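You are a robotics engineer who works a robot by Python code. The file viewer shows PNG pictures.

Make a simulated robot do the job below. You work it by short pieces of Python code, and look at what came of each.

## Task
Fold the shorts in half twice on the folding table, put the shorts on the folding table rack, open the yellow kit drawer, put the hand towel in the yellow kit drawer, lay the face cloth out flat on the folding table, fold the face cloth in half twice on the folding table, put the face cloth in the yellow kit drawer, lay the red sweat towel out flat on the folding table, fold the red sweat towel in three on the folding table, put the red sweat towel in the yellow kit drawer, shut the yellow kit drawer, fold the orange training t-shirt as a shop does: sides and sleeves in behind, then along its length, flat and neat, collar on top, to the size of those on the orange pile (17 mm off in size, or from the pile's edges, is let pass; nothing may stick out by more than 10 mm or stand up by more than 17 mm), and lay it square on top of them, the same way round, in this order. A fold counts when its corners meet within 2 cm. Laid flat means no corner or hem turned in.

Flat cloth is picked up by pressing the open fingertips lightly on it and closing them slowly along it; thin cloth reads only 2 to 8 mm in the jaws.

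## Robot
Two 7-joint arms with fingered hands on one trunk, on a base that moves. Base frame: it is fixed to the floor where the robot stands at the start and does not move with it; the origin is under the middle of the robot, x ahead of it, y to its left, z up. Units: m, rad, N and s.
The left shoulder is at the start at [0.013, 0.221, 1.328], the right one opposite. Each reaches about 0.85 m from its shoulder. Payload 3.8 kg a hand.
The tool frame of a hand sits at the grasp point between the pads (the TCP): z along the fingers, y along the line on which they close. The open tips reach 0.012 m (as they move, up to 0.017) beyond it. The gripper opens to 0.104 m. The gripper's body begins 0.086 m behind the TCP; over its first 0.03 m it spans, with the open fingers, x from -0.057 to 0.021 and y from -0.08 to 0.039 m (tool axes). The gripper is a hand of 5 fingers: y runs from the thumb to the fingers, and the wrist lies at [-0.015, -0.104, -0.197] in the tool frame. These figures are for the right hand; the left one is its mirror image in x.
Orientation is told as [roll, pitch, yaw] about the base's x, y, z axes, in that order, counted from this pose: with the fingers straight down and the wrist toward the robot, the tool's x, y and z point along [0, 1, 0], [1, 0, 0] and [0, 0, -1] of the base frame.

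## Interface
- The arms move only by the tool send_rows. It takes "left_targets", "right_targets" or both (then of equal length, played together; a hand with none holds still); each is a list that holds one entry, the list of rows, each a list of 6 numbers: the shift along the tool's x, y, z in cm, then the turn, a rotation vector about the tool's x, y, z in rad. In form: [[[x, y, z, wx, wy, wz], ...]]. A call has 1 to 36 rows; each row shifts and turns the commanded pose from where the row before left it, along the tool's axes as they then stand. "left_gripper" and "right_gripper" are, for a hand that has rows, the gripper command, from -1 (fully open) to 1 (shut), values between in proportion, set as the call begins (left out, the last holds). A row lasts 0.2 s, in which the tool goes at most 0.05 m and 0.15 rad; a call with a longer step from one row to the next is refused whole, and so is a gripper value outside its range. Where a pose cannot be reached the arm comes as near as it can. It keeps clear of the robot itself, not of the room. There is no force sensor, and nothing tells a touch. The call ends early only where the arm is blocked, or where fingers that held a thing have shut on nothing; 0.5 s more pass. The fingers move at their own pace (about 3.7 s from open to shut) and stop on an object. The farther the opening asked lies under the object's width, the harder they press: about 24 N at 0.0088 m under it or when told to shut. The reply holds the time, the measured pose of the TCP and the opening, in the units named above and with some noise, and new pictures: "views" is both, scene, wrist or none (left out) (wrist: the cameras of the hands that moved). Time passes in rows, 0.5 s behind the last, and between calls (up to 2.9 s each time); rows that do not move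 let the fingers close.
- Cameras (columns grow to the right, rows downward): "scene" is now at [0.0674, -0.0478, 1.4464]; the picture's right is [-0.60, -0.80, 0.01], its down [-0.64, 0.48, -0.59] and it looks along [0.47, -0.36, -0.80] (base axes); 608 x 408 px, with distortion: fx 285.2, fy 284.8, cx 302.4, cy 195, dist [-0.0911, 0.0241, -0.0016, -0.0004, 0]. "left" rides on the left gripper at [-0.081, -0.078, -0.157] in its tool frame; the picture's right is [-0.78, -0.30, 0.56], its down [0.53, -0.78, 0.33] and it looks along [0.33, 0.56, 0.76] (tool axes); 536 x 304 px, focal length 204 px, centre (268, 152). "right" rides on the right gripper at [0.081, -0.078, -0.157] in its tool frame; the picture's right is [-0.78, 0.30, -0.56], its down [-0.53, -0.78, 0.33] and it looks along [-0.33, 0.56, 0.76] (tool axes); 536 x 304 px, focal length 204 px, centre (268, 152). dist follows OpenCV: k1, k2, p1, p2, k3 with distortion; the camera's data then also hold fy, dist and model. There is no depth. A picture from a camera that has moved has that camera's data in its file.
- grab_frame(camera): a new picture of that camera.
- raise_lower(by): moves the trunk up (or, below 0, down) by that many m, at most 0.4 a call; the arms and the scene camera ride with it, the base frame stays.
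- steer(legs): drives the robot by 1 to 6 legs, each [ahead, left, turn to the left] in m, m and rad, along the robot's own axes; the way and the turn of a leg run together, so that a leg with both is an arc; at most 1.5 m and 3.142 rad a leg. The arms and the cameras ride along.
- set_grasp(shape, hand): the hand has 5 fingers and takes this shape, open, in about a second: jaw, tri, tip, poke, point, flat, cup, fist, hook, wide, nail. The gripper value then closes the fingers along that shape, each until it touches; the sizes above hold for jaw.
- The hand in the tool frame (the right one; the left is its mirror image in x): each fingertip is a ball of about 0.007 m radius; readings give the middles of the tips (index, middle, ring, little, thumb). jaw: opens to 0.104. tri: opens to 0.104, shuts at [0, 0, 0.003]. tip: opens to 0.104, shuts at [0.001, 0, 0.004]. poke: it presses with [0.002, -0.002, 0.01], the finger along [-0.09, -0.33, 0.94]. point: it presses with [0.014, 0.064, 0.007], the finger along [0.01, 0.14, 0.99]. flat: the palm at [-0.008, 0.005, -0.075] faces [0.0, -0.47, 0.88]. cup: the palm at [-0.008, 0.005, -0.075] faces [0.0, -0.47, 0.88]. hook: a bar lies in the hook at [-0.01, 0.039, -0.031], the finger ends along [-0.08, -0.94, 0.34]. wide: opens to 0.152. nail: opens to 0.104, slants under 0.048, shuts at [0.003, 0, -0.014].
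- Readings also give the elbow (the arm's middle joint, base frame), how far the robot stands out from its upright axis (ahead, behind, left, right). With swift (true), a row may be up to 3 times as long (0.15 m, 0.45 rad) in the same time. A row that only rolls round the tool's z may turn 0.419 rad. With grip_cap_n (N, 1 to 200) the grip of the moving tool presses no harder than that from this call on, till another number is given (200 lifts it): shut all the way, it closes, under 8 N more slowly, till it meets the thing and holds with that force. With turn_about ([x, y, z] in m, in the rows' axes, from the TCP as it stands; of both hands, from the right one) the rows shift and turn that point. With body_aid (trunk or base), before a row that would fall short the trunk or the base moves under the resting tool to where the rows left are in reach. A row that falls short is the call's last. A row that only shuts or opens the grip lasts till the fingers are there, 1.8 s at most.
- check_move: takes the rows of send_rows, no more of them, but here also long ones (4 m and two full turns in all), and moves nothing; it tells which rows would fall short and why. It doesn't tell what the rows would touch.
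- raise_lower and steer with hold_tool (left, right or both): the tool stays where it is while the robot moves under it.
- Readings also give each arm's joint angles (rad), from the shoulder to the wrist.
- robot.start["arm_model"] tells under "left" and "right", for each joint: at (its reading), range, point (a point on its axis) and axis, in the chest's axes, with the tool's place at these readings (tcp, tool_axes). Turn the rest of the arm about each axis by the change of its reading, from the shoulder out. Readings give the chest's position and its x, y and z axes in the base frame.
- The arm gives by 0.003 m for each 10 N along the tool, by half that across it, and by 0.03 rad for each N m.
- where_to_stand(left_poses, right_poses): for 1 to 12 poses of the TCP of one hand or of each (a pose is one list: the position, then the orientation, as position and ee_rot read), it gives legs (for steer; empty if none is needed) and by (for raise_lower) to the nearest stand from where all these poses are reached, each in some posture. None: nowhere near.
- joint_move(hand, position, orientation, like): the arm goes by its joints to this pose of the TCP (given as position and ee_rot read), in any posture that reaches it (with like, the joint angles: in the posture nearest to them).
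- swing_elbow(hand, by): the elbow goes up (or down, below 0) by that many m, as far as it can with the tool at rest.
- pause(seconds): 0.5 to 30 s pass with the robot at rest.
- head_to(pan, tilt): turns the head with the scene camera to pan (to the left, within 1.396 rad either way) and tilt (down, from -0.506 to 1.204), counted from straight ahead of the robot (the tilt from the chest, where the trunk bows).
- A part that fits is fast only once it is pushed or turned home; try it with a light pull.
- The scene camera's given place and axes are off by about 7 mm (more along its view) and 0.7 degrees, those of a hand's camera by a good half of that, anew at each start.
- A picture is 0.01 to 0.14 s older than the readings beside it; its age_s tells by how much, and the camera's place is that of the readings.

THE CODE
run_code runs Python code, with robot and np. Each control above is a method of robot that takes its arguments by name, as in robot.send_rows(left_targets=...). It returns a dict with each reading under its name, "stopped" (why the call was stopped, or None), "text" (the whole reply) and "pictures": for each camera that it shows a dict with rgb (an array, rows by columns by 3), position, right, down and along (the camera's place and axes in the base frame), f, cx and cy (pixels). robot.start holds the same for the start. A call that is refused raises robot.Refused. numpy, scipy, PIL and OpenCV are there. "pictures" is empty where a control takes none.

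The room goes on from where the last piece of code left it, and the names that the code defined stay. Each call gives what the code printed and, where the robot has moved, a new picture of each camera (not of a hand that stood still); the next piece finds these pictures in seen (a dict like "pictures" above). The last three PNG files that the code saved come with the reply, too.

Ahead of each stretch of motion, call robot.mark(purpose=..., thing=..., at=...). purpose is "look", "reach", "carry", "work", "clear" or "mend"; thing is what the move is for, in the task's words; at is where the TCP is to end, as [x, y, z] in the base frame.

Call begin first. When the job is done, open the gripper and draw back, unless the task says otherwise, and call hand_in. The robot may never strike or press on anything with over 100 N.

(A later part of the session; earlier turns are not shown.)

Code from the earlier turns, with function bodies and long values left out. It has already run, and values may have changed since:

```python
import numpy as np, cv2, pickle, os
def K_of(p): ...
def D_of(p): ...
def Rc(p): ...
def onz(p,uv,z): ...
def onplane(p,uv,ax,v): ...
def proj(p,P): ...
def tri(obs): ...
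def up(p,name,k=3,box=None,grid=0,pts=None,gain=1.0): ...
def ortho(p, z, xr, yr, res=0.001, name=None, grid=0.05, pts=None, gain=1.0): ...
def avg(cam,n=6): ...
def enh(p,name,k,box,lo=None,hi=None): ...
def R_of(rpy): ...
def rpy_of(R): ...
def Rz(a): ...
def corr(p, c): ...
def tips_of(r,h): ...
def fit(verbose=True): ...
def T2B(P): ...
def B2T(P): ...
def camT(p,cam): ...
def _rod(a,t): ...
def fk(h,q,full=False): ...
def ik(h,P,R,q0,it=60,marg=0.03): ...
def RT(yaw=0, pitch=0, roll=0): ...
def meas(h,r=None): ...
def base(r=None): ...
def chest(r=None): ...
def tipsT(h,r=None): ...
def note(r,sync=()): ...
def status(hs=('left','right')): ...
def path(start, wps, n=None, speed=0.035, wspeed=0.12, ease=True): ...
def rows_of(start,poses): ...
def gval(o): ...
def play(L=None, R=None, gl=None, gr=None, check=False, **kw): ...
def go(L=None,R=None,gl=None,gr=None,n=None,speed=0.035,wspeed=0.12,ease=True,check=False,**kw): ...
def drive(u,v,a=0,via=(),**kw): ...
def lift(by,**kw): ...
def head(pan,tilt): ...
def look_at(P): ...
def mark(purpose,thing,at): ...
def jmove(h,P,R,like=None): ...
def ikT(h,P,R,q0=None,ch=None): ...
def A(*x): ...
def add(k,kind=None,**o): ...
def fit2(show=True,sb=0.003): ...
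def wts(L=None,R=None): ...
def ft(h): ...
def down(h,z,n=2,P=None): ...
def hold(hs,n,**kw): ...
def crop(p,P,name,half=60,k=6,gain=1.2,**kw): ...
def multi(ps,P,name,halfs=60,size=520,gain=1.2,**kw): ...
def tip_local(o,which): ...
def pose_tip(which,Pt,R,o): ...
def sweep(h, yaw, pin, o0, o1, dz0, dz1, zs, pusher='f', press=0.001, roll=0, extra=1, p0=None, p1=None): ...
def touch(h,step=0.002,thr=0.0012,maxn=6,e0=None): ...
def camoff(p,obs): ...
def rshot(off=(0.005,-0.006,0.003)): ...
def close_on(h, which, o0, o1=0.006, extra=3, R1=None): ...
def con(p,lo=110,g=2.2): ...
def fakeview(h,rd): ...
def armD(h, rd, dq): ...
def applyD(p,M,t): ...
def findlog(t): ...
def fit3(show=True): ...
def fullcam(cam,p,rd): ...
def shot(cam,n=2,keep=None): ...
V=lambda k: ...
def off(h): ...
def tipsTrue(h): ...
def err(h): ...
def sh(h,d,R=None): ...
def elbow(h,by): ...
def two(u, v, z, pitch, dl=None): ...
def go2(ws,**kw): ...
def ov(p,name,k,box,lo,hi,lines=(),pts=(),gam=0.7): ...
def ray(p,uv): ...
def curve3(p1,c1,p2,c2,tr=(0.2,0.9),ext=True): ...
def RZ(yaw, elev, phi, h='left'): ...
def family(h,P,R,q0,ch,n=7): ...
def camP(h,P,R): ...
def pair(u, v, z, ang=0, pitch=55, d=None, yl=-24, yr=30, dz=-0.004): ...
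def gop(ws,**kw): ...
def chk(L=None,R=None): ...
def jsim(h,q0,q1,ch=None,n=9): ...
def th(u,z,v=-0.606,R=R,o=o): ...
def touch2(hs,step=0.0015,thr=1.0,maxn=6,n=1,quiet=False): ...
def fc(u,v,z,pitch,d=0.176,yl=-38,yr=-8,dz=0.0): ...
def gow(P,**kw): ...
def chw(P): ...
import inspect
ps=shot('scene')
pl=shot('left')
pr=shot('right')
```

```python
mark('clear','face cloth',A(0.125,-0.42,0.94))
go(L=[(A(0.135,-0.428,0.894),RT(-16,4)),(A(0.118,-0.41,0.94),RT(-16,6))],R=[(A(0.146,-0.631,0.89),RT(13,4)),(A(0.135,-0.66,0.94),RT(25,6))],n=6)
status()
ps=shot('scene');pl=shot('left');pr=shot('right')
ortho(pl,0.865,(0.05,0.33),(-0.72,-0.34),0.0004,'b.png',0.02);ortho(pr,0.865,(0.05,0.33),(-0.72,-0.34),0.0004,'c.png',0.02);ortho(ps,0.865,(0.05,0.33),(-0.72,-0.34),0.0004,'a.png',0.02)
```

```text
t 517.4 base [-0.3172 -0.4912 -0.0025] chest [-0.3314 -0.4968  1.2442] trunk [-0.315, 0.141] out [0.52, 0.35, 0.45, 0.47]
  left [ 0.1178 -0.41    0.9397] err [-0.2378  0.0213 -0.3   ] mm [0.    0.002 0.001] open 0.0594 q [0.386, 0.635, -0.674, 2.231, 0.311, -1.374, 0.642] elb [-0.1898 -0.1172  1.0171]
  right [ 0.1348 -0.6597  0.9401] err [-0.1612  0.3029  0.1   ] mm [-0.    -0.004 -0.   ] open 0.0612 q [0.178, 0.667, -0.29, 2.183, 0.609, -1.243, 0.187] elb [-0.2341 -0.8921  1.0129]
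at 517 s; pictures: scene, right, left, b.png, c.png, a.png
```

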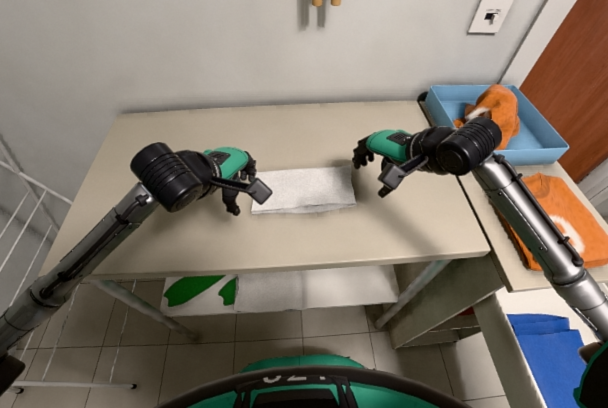

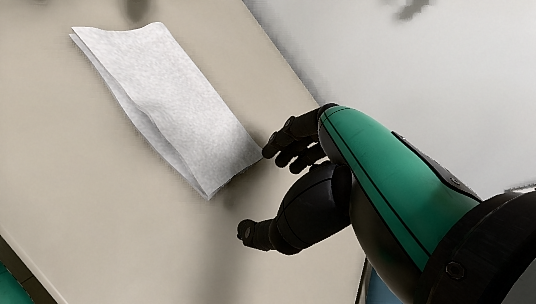

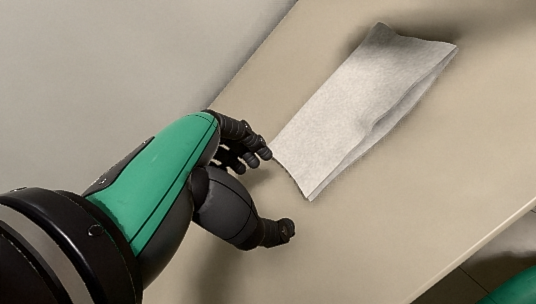

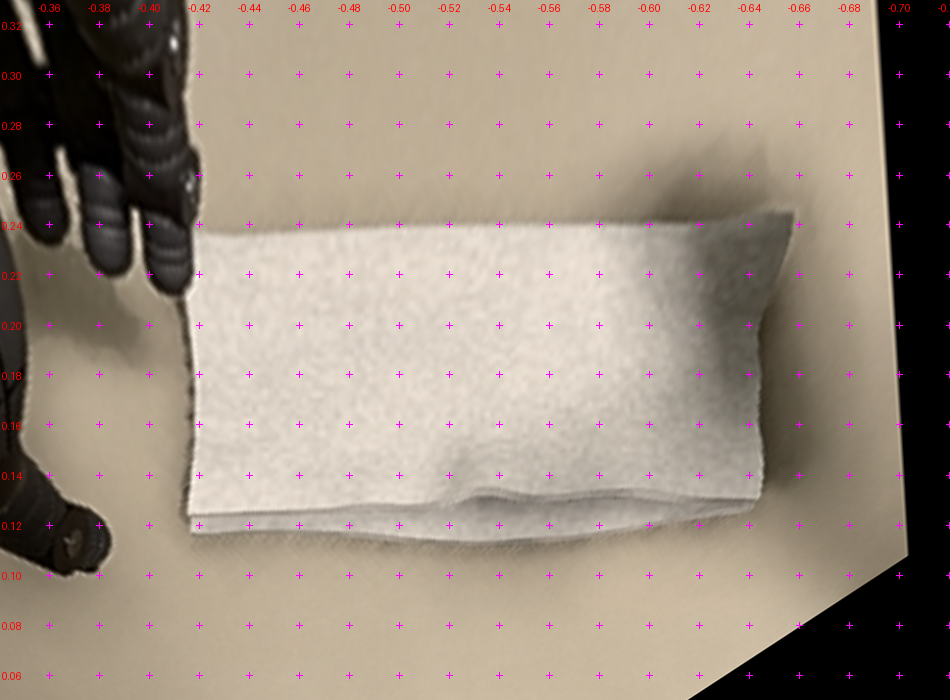

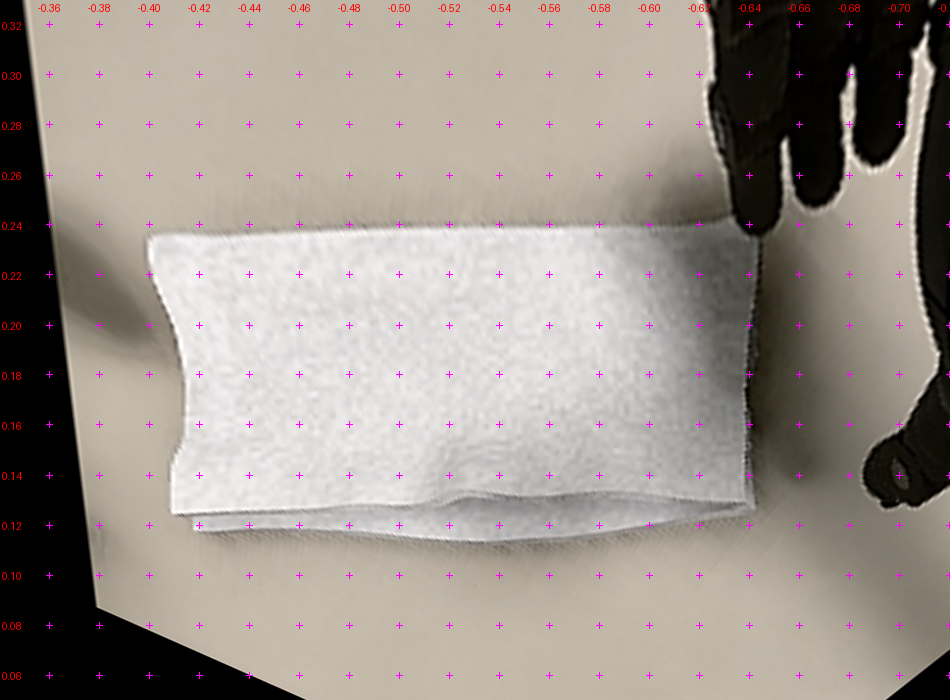

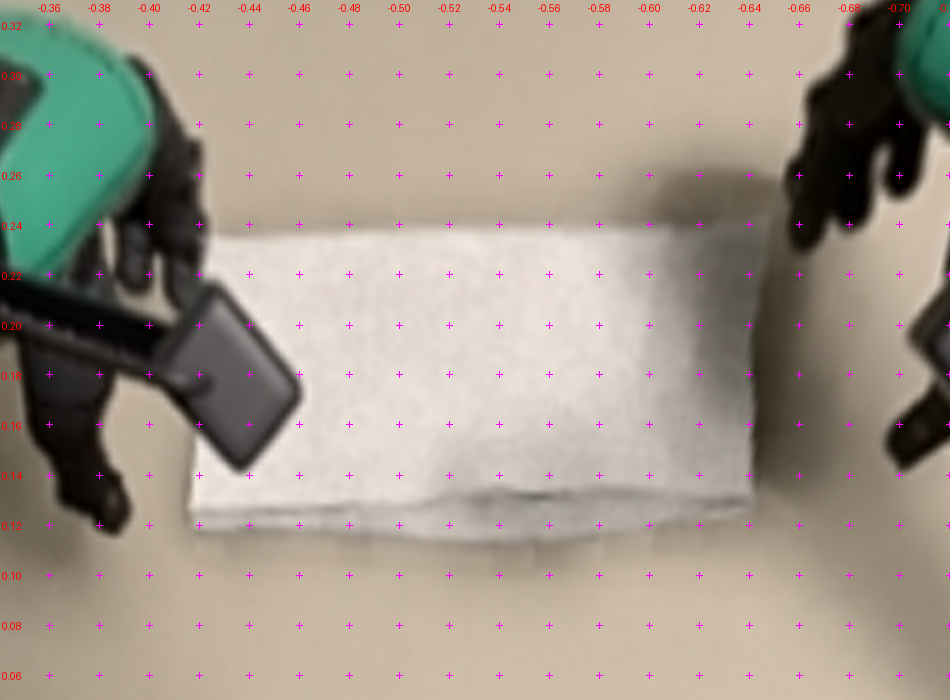

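```python
Rg=RT(88,2)
Wr=[(A(0.165,-0.625,0.925),RT(70,4)),(A(0.170,-0.604,0.895),Rg),(A(0.170,-0.604,0.878),Rg)]
Wl=[(A(0.13,-0.30,0.95),RT(-35,12))]
ok=chk(R=Wr+[(A(0.17,-0.55,0.96),RT(88,-5)),(A(0.17,-0.45,0.90),RT(88,-15))],L=Wl*5)
if ok:
    mark('reach','face cloth',Wr[-1][0])
    go(L=Wl,R=Wr,gr=gval(0.046))
    touch2(['right'],step=0.0015,thr=1.0,maxn=7)
    status()
    print(tipsTrue('right'))
    ps=shot('scene');pl=shot('left');pr=shot('right')
    up(pl,'b.png',2);up(pr,'c.png',2)
```

```text
every row is in reach
[('r', np.float64(0.8765), np.float64(-0.0))]
[('r', np.float64(0.875), np.float64(0.5))]
[('r', np.float64(0.8735), np.float64(1.2))]
t 522.0 base [-0.3172 -0.4912 -0.0025] chest [-0.332  -0.4966  1.2443] trunk [-0.315, 0.141] out [0.55, 0.35, 0.56, 0.42]
  left [ 0.1294 -0.3003  0.9503] err [-0.5536 -0.2704  0.3   ] mm [-0.002  0.003  0.005] open 0.0594 q [0.185, 1.138, -0.377, 2.175, 0.995, -0.785, 0.131] elb [-0.2474 -0.0151  1.1152]
  right [ 0.17   -0.6042  0.8747] err [-0.0273 -0.153   1.2   ] mm [ 0.003 -0.    -0.003] open 0.0452 q [0.653, 0.497, -0.593, 1.45, 1.309, -1.401, -1.086] elb [-0.1219 -0.8422  1.0378]
[[ 0.1676 -0.5745  0.8738]
 [ 0.185  -0.5751  0.8737]
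 [ 0.2006 -0.5748  0.8777]
 [ 0.2162 -0.5756  0.8899]
 [ 0.1708 -0.6364  0.8725]]
at 522 s; pictures: scene, right, left, b.png, c.png
```

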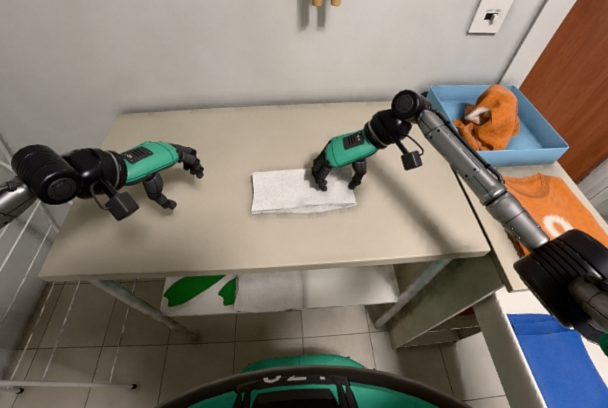

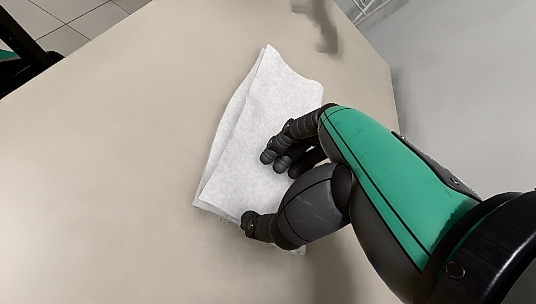

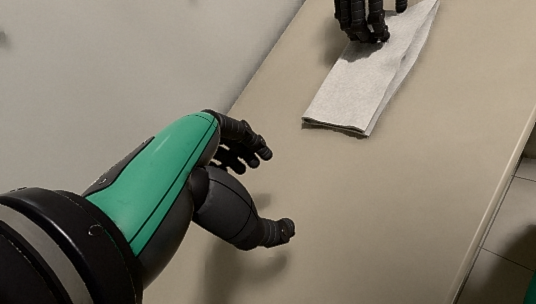

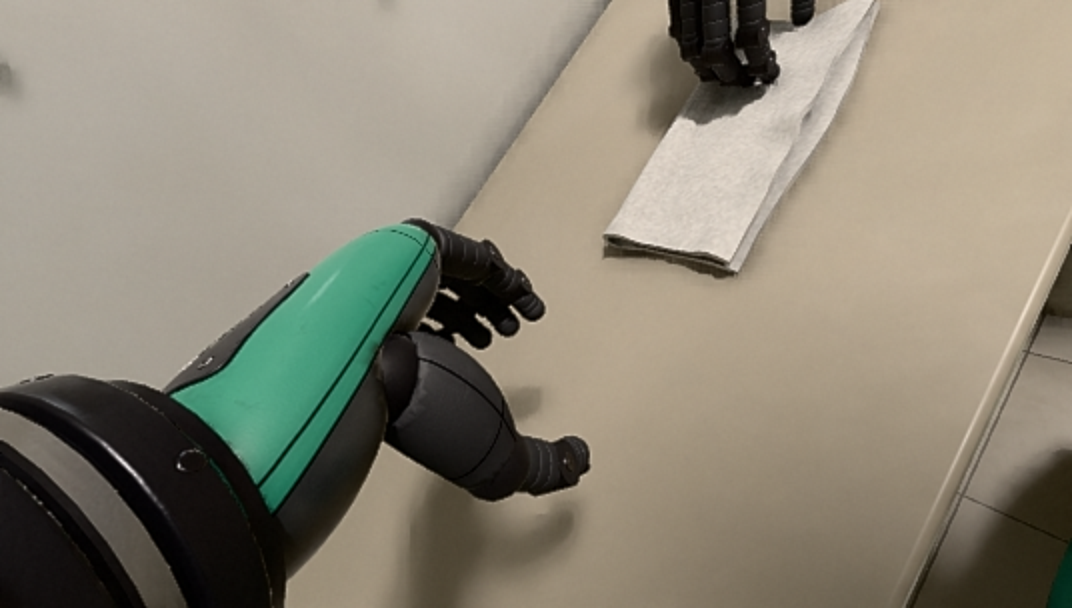

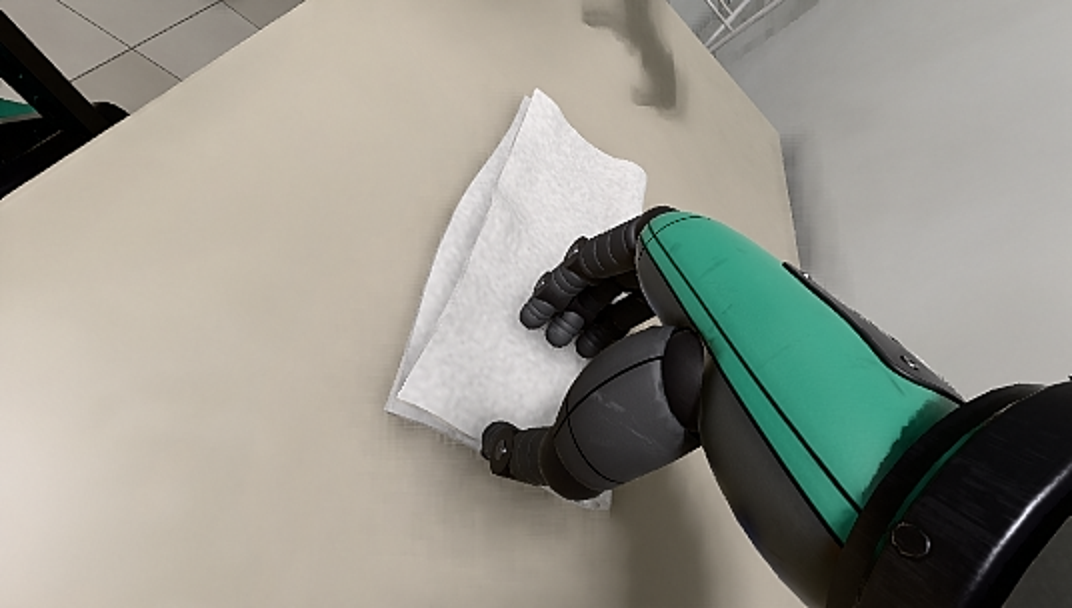

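```python
mark('work','face cloth',A(0.17,-0.585,0.905))
go(R=[(A(0.170,-0.596,0.8725),Rg)],n=9,gr=1,ease=False)
status(['right'])
pr0=shot('right')
go(R=[(A(0.170,-0.585,0.905),RT(88,0))],n=4)
status(['right'])
ps=shot('scene');pl=shot('left');pr=shot('right')
up(pr0,'a.png',4,box=(160,20,380,290));up(pl,'b.png',5,box=(280,0,480,160));up(pr,'c.png',4,box=(160,20,380,290))
```

```text
t 526.0 base [-0.3172 -0.4912 -0.0025] chest [-0.3321 -0.4968  1.2442] trunk [-0.315, 0.141] out [0.55, 0.35, 0.56, 0.42]
  right [ 0.1705 -0.5972  0.8745] err [ 0.4536 -1.2343  2.    ] mm [ 0.003 -0.    -0.003] open 0.0 q [0.66, 0.483, -0.6, 1.447, 1.3, -1.396, -1.073] elb [-0.1204 -0.8384  1.0371]
t 527.4 base [-0.3172 -0.4912 -0.0025] chest [-0.3314 -0.4966  1.2443] trunk [-0.315, 0.141] out [0.55, 0.35, 0.56, 0.42]
  right [ 0.1704 -0.5859  0.9057] err [ 0.383  -0.8574  0.7   ] mm [ 0.     0.002 -0.002] open 0.0 q [0.712, 0.473, -0.62, 1.504, 1.272, -1.454, -0.972] elb [-0.1084 -0.8356  1.045 ]
at 527 s; pictures: scene, right, a.png, b.png, c.png
```

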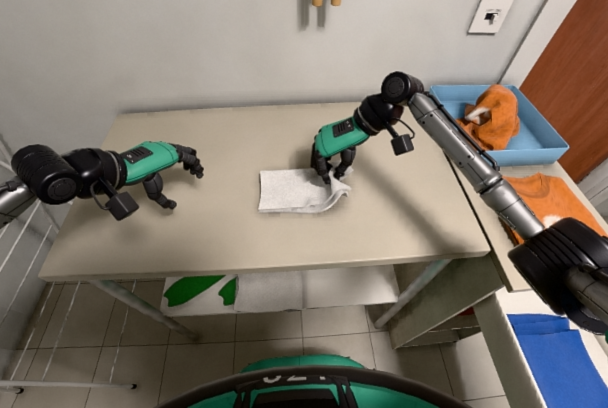

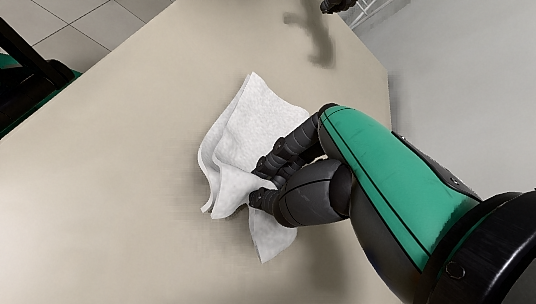

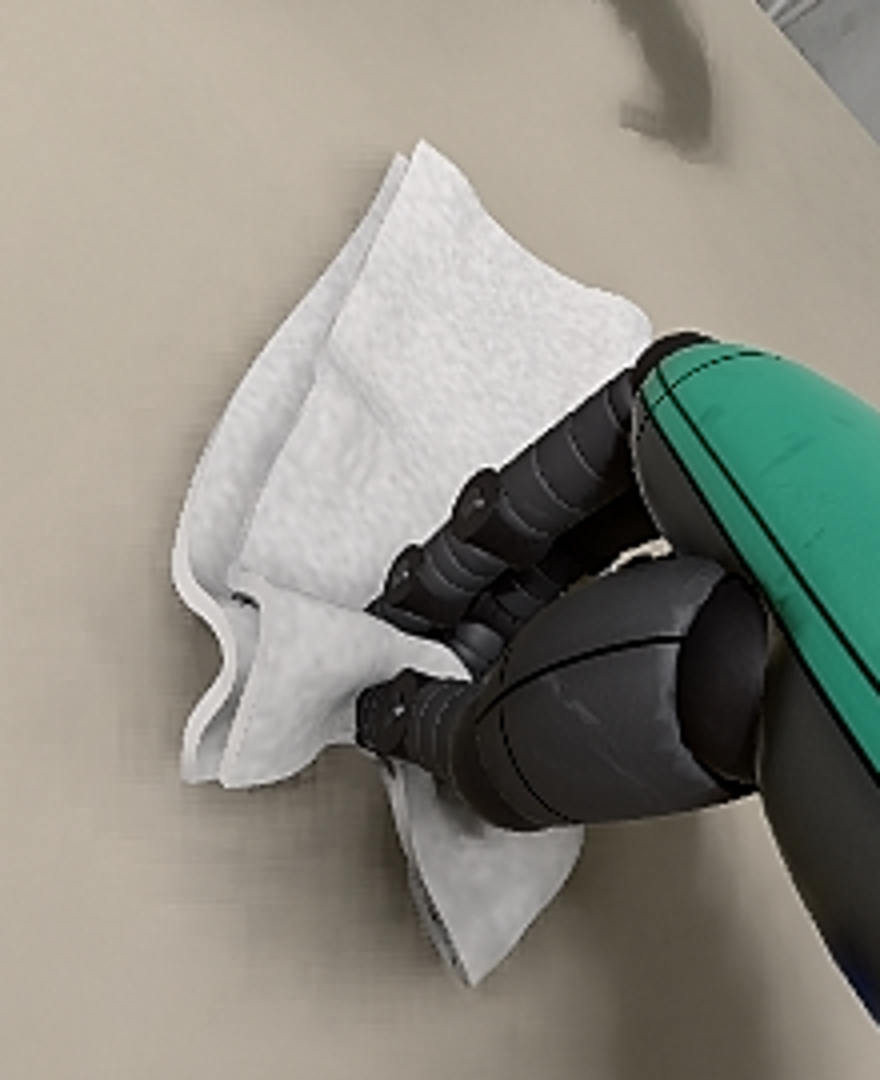

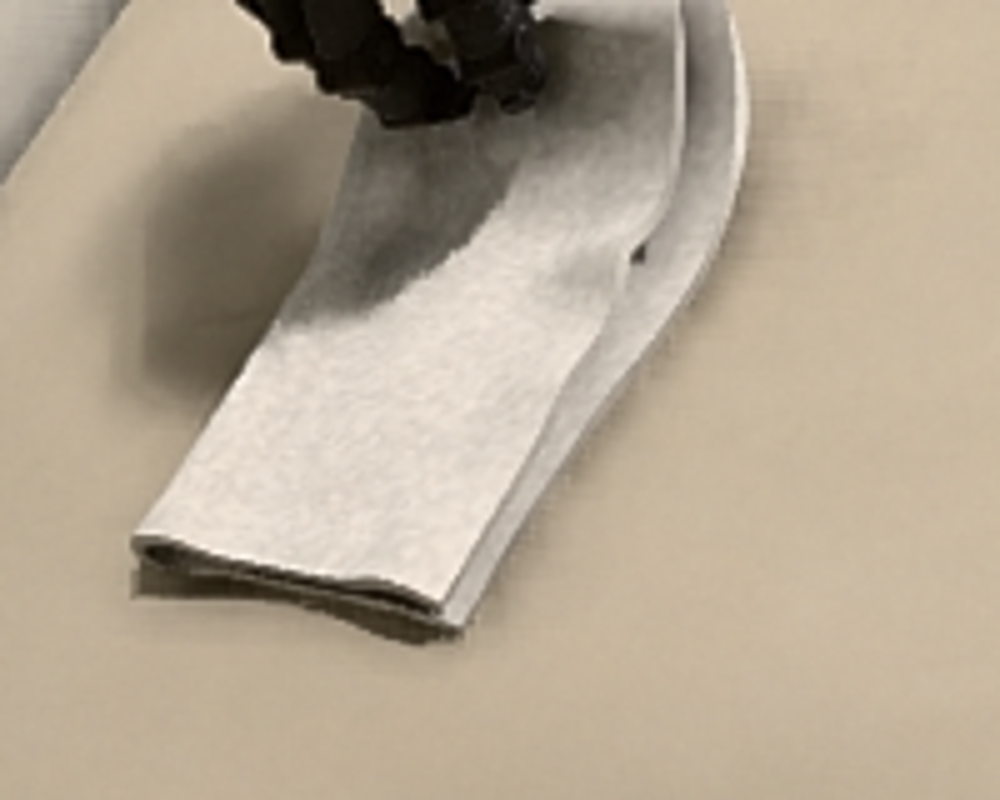

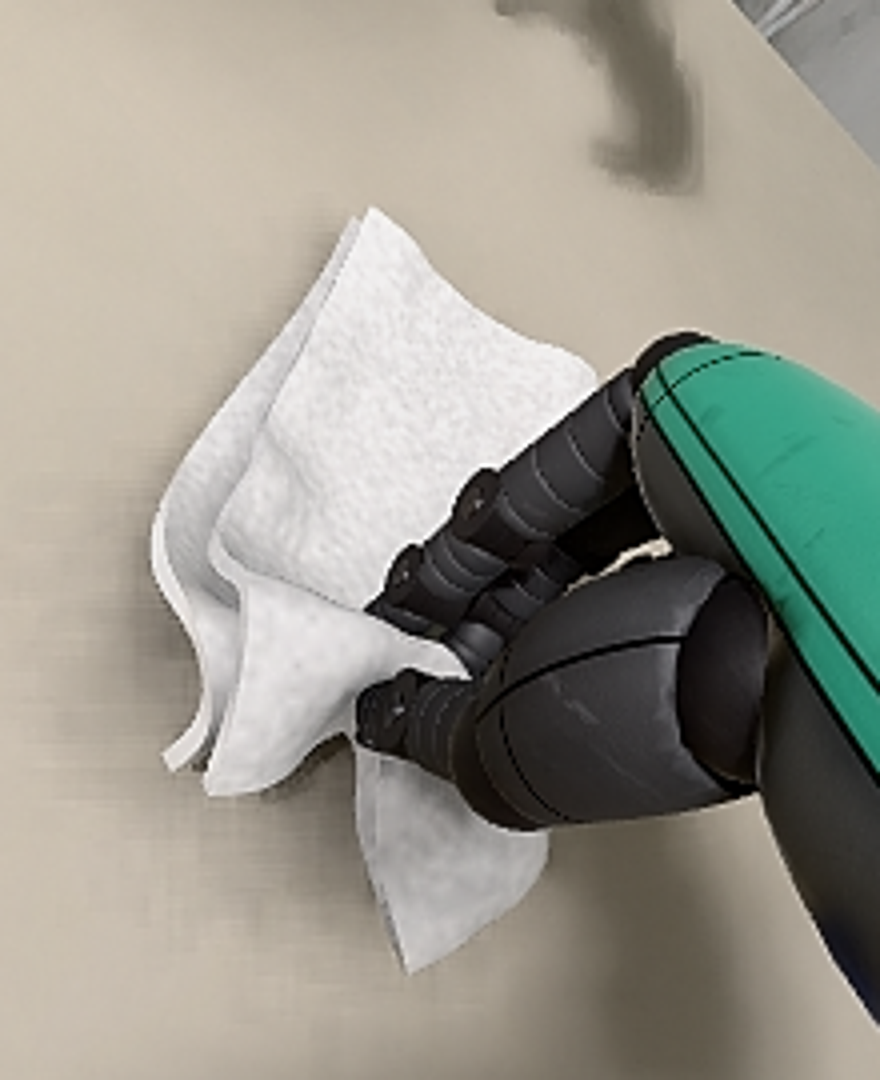

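```python
go(R=[(A(0.170,-0.552,0.936),RT(88,-2)),(A(0.171,-0.515,0.934),RT(88,-6)),(A(0.171,-0.492,0.915),RT(88,-8))],n=8)
status(['right'])
ps=shot('scene');pl=shot('left');pr=shot('right')
ortho(ps,0.865,(0.05,0.33),(-0.70,-0.36),0.0004,'a.png',0.02);up(pl,'b.png',5,box=(260,0,460,160));up(pr,'c.png',4,box=(160,60,380,304))
```

```text
t 529.5 base [-0.3172 -0.4912 -0.0025] chest [-0.3314 -0.4966  1.2443] trunk [-0.315, 0.141] out [0.55, 0.35, 0.56, 0.35]
  right [ 0.1715 -0.4925  0.9158] err [ 0.5402 -0.5     0.8   ] mm [ 0.001 -0.002 -0.003] open 0.0 q [0.862, 0.253, -0.798, 1.412, 1.08, -1.48, -0.764] elb [-0.0688 -0.7703  1.058 ]
at 529 s; pictures: scene, right, a.png, b.png, c.png
```

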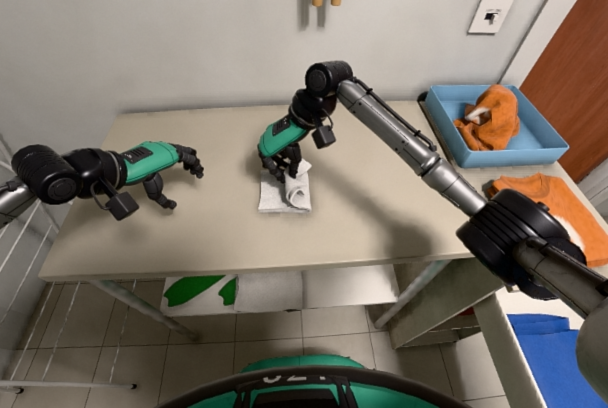

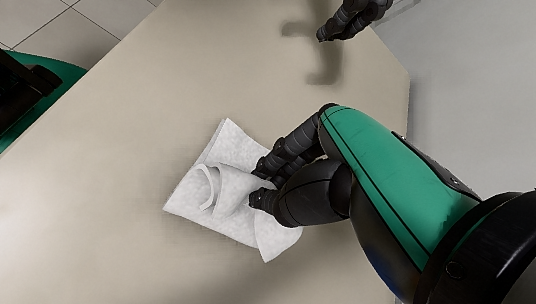

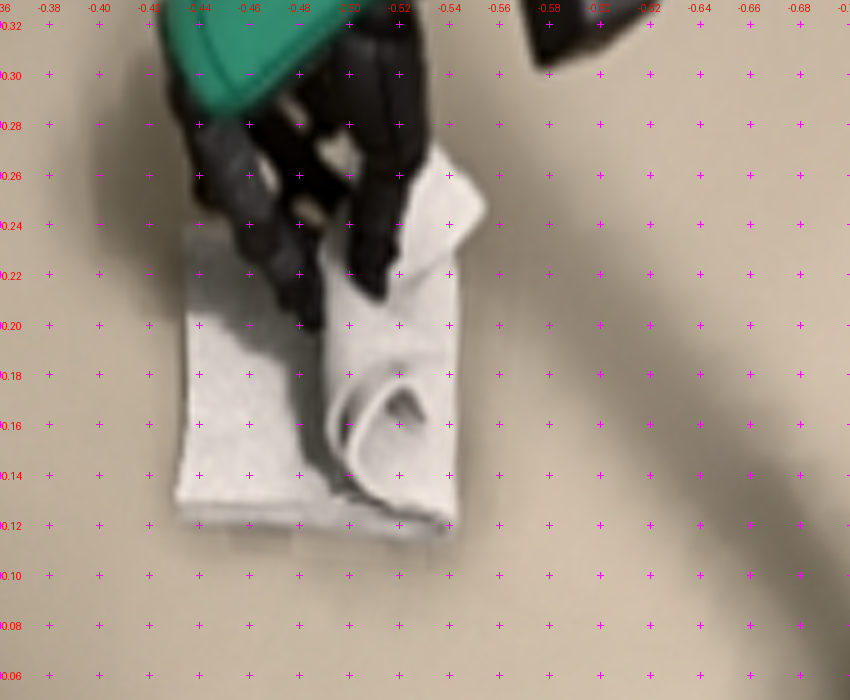

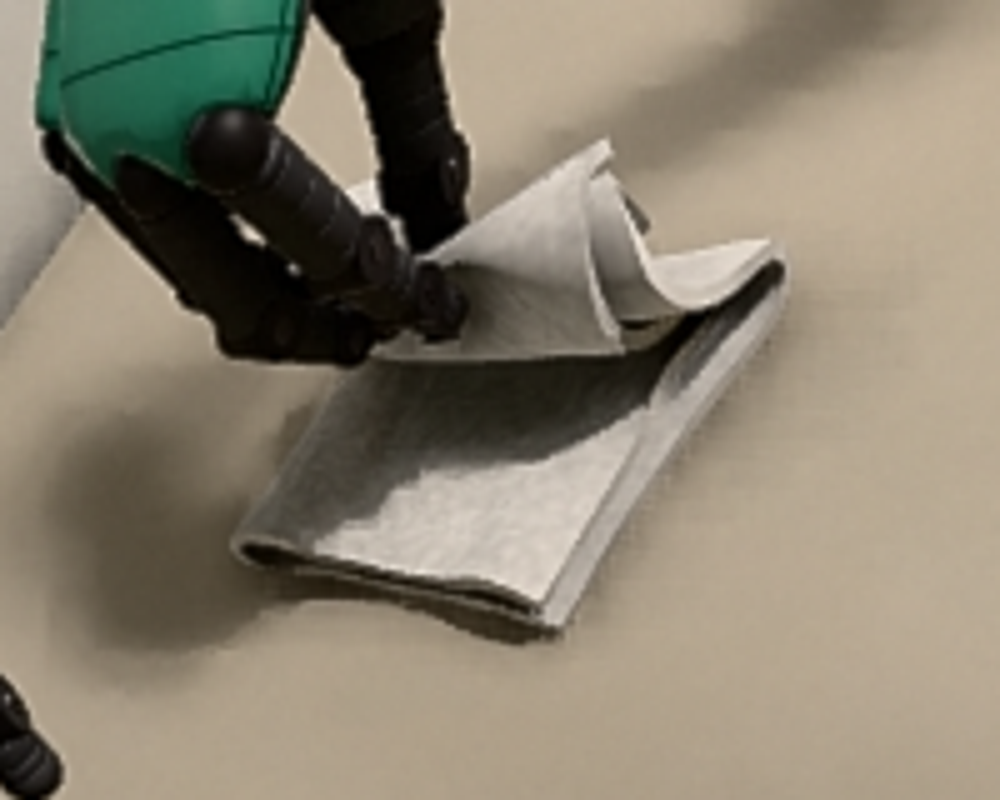

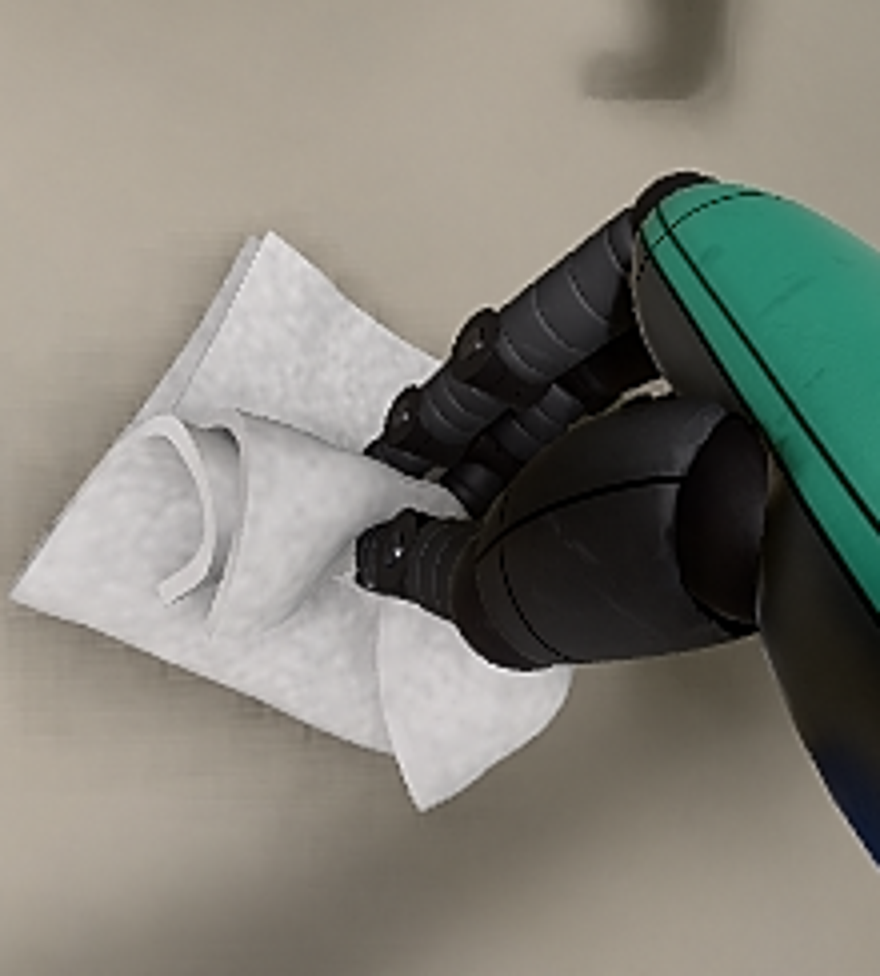

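```python
go(R=[(A(0.171,-0.483,0.899),RT(88,-8))],n=2)
go(R=[(A(0.171,-0.445,0.903),RT(88,-5))],n=7,gr=gval(0.06),ease=False)
status(['right'])
ps=shot('scene');pl=shot('left');pr=shot('right')
ortho(ps,0.875,(0.05,0.33),(-0.70,-0.36),0.0004,'a.png',0.02);up(pl,'b.png',5,box=(260,0,460,160));up(pr,'c.png',4,box=(120,60,380,304))
```

```text
t 532.0 base [-0.3172 -0.4912 -0.0025] chest [-0.3313 -0.4965  1.2443] trunk [-0.315, 0.141] out [0.55, 0.35, 0.56, 0.35]
  right [ 0.1715 -0.4451  0.9038] err [ 0.4815 -0.1028  0.8   ] mm [ 0.001  0.002 -0.004] open 0.0592 q [0.862, 0.154, -0.82, 1.321, 1.056, -1.403, -0.768] elb [-0.067  -0.741   1.0551]
at 532 s; pictures: scene, right, a.png, b.png, c.png
```

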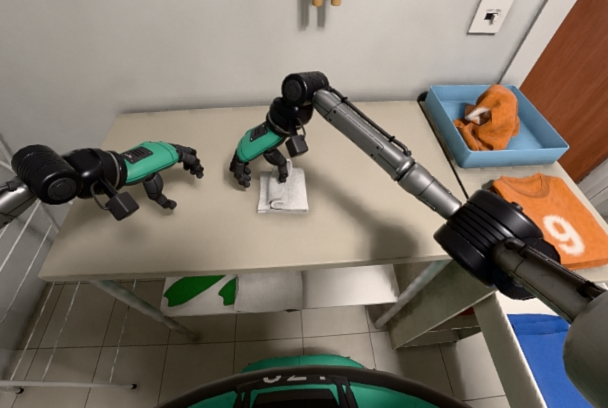

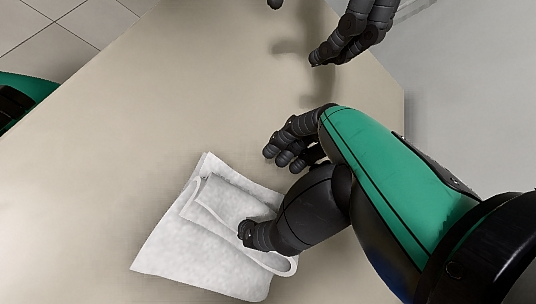

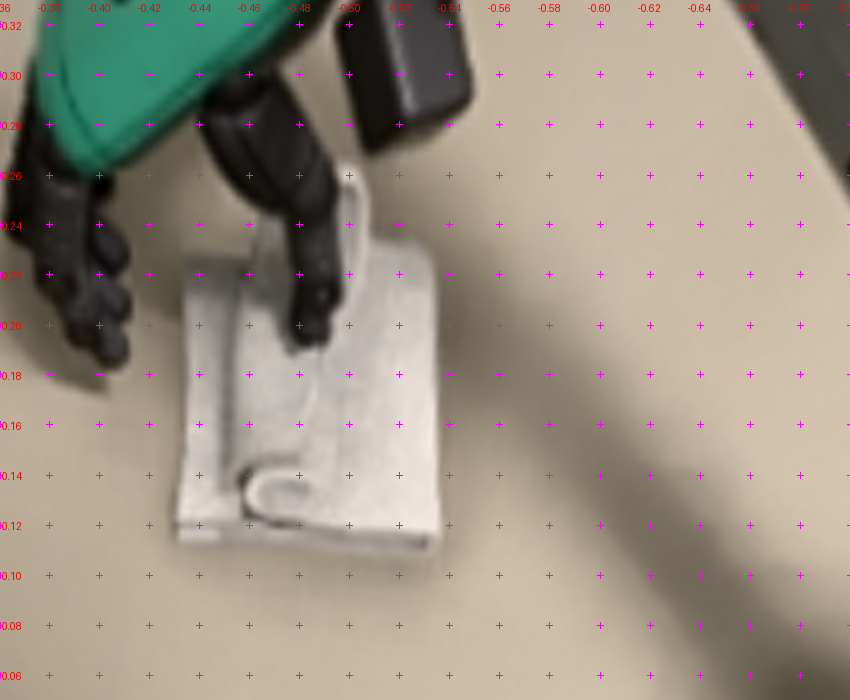

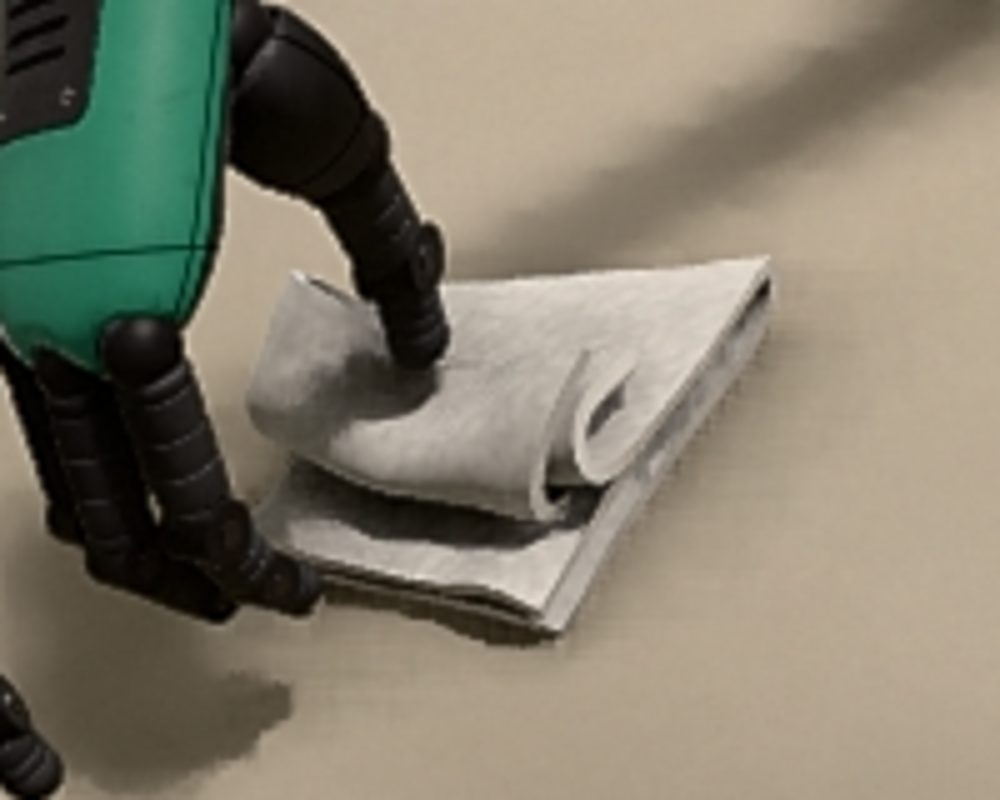

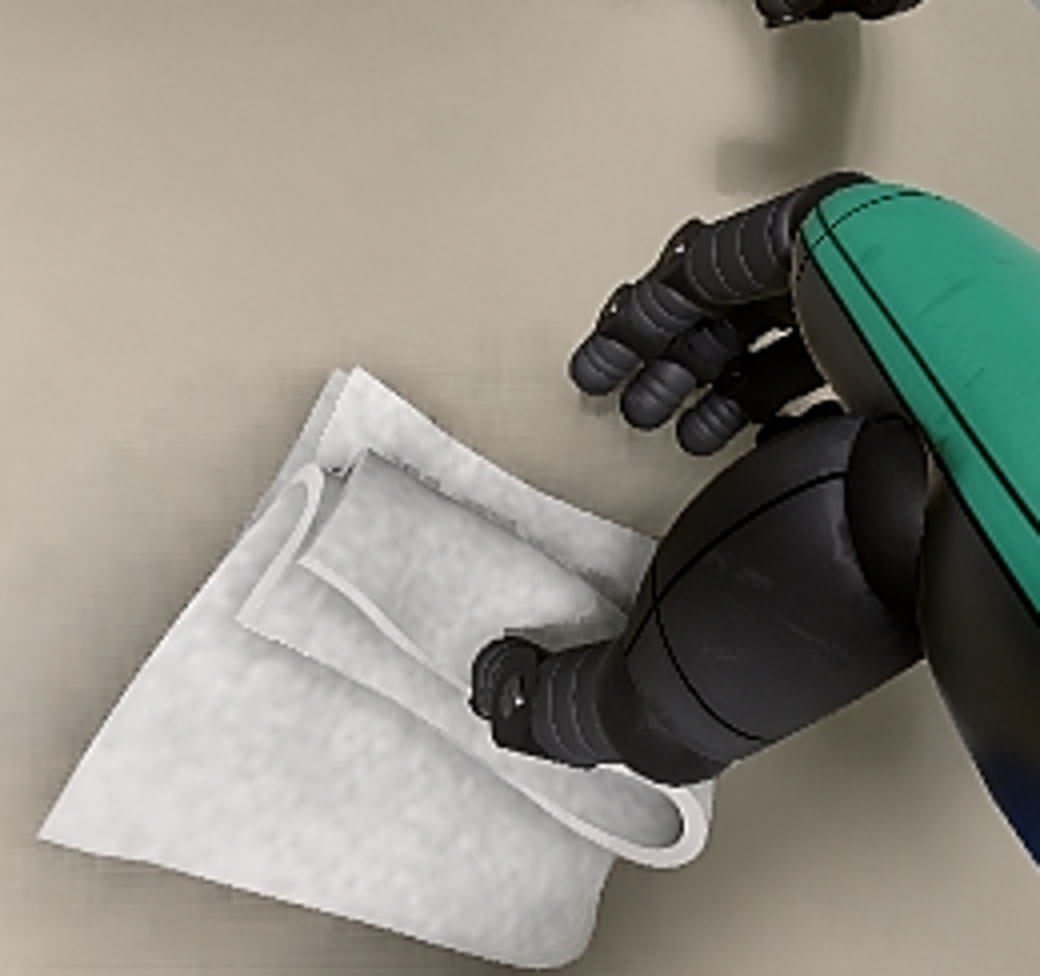

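```python
go(R=[(A(0.171,-0.425,0.909),RT(88,-5)),(A(0.171,-0.40,0.925),RT(88,-5))],n=5)
status(['right'])
ps=shot('scene');pl=shot('left');pr=shot('right')
ortho(ps,0.875,(0.05,0.33),(-0.66,-0.32),0.0004,'a.png',0.02);up(pl,'b.png',5,box=(260,0,460,160));up(pr,'c.png',4,box=(100,60,360,304))
```

```text
t 533.4 base [-0.3172 -0.4912 -0.0025] chest [-0.3315 -0.4966  1.2443] trunk [-0.315, 0.141] out [0.55, 0.35, 0.56, 0.35]
  right [ 0.1711 -0.4005  0.9253] err [ 0.1448 -0.4989  0.3   ] mm [ 0.001  0.002 -0.004] open 0.0592 q [0.929, 0.042, -0.845, 1.243, 1.028, -1.407, -0.714] elb [-0.054  -0.7079  1.07  ]
at 533 s; pictures: scene, right, a.png, b.png, c.png
```

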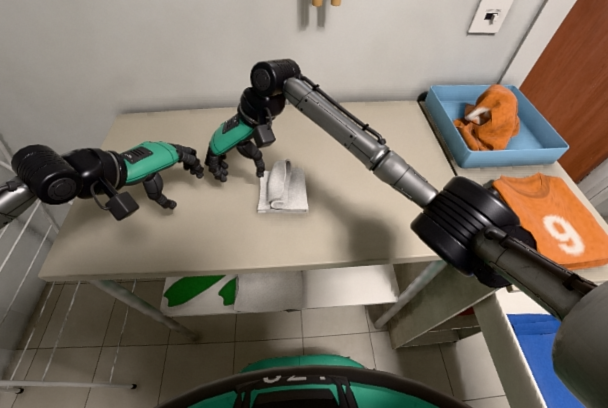

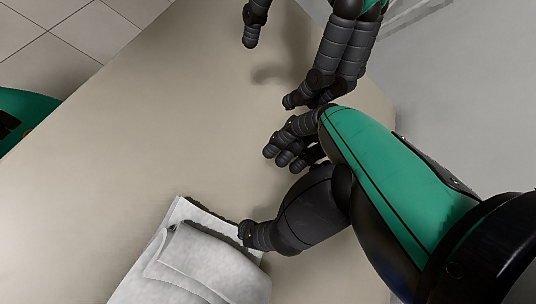

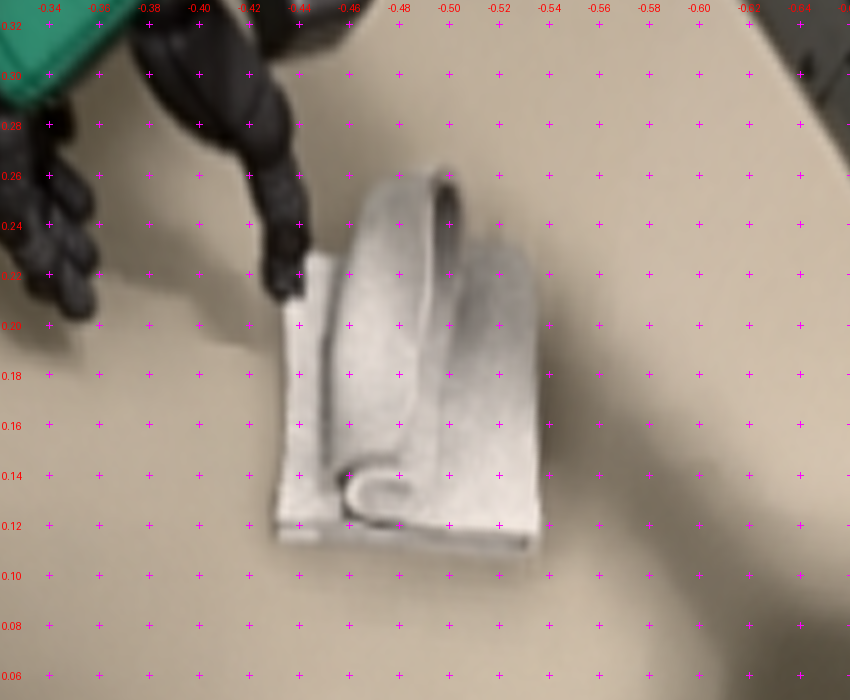

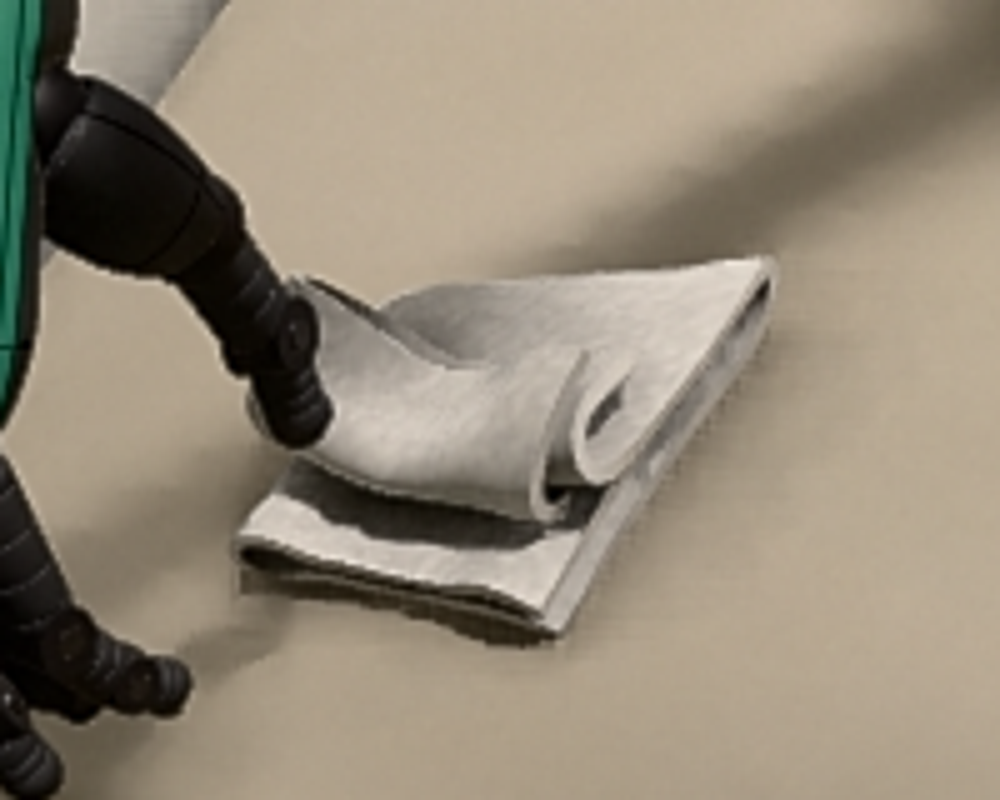

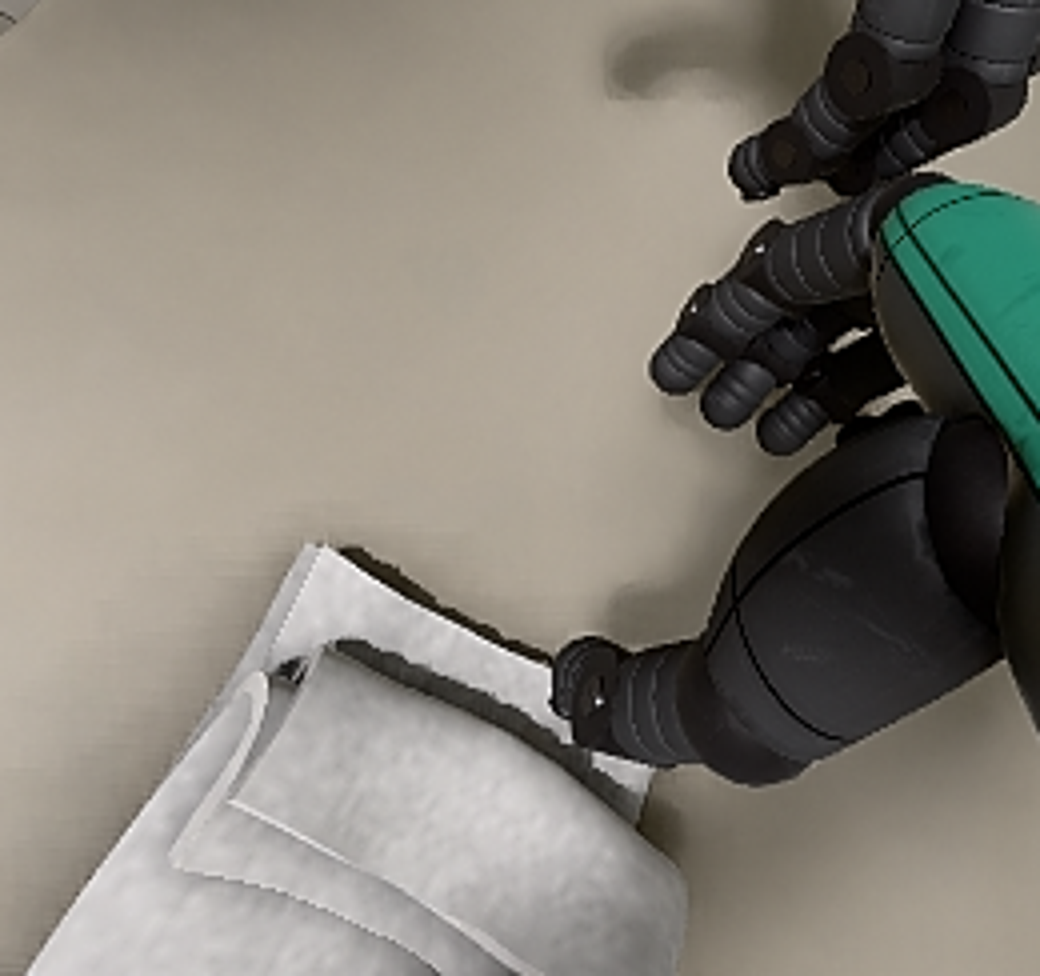

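```python
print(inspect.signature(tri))
for nm,a,b,c in [('inner near',(143,276.3),(386,74.4),(0.133,-0.485)),('outer near',(158,260.5),(377,70.4),(0.147,-0.481)),('NL top',(181,196.3),(368.6,122),(0.122,-0.431))]:
    s=proj(ps,A(c[0],c[1],0.875))
    print(nm,tri([(pr,a),(pl,b)]),tri([(pr,a),(pl,b),(ps,np.ravel(s))]))
up(ps,'a.png',12,box=(240,145,320,225),grid=10)
up(pl,'b.png',8,box=(300,40,430,135),grid=10)
```

```text
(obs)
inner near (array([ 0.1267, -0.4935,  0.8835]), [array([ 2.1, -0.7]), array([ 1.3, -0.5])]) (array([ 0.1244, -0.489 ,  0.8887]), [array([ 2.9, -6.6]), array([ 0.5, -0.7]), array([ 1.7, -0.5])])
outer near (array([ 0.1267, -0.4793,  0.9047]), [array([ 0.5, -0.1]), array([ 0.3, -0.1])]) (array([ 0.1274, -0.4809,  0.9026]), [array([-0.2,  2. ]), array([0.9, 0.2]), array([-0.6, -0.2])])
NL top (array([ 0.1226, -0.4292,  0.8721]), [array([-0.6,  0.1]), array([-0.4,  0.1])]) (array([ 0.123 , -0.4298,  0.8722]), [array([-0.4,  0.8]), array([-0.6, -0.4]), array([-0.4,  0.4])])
at 533 s; pictures: a.png, b.png
```

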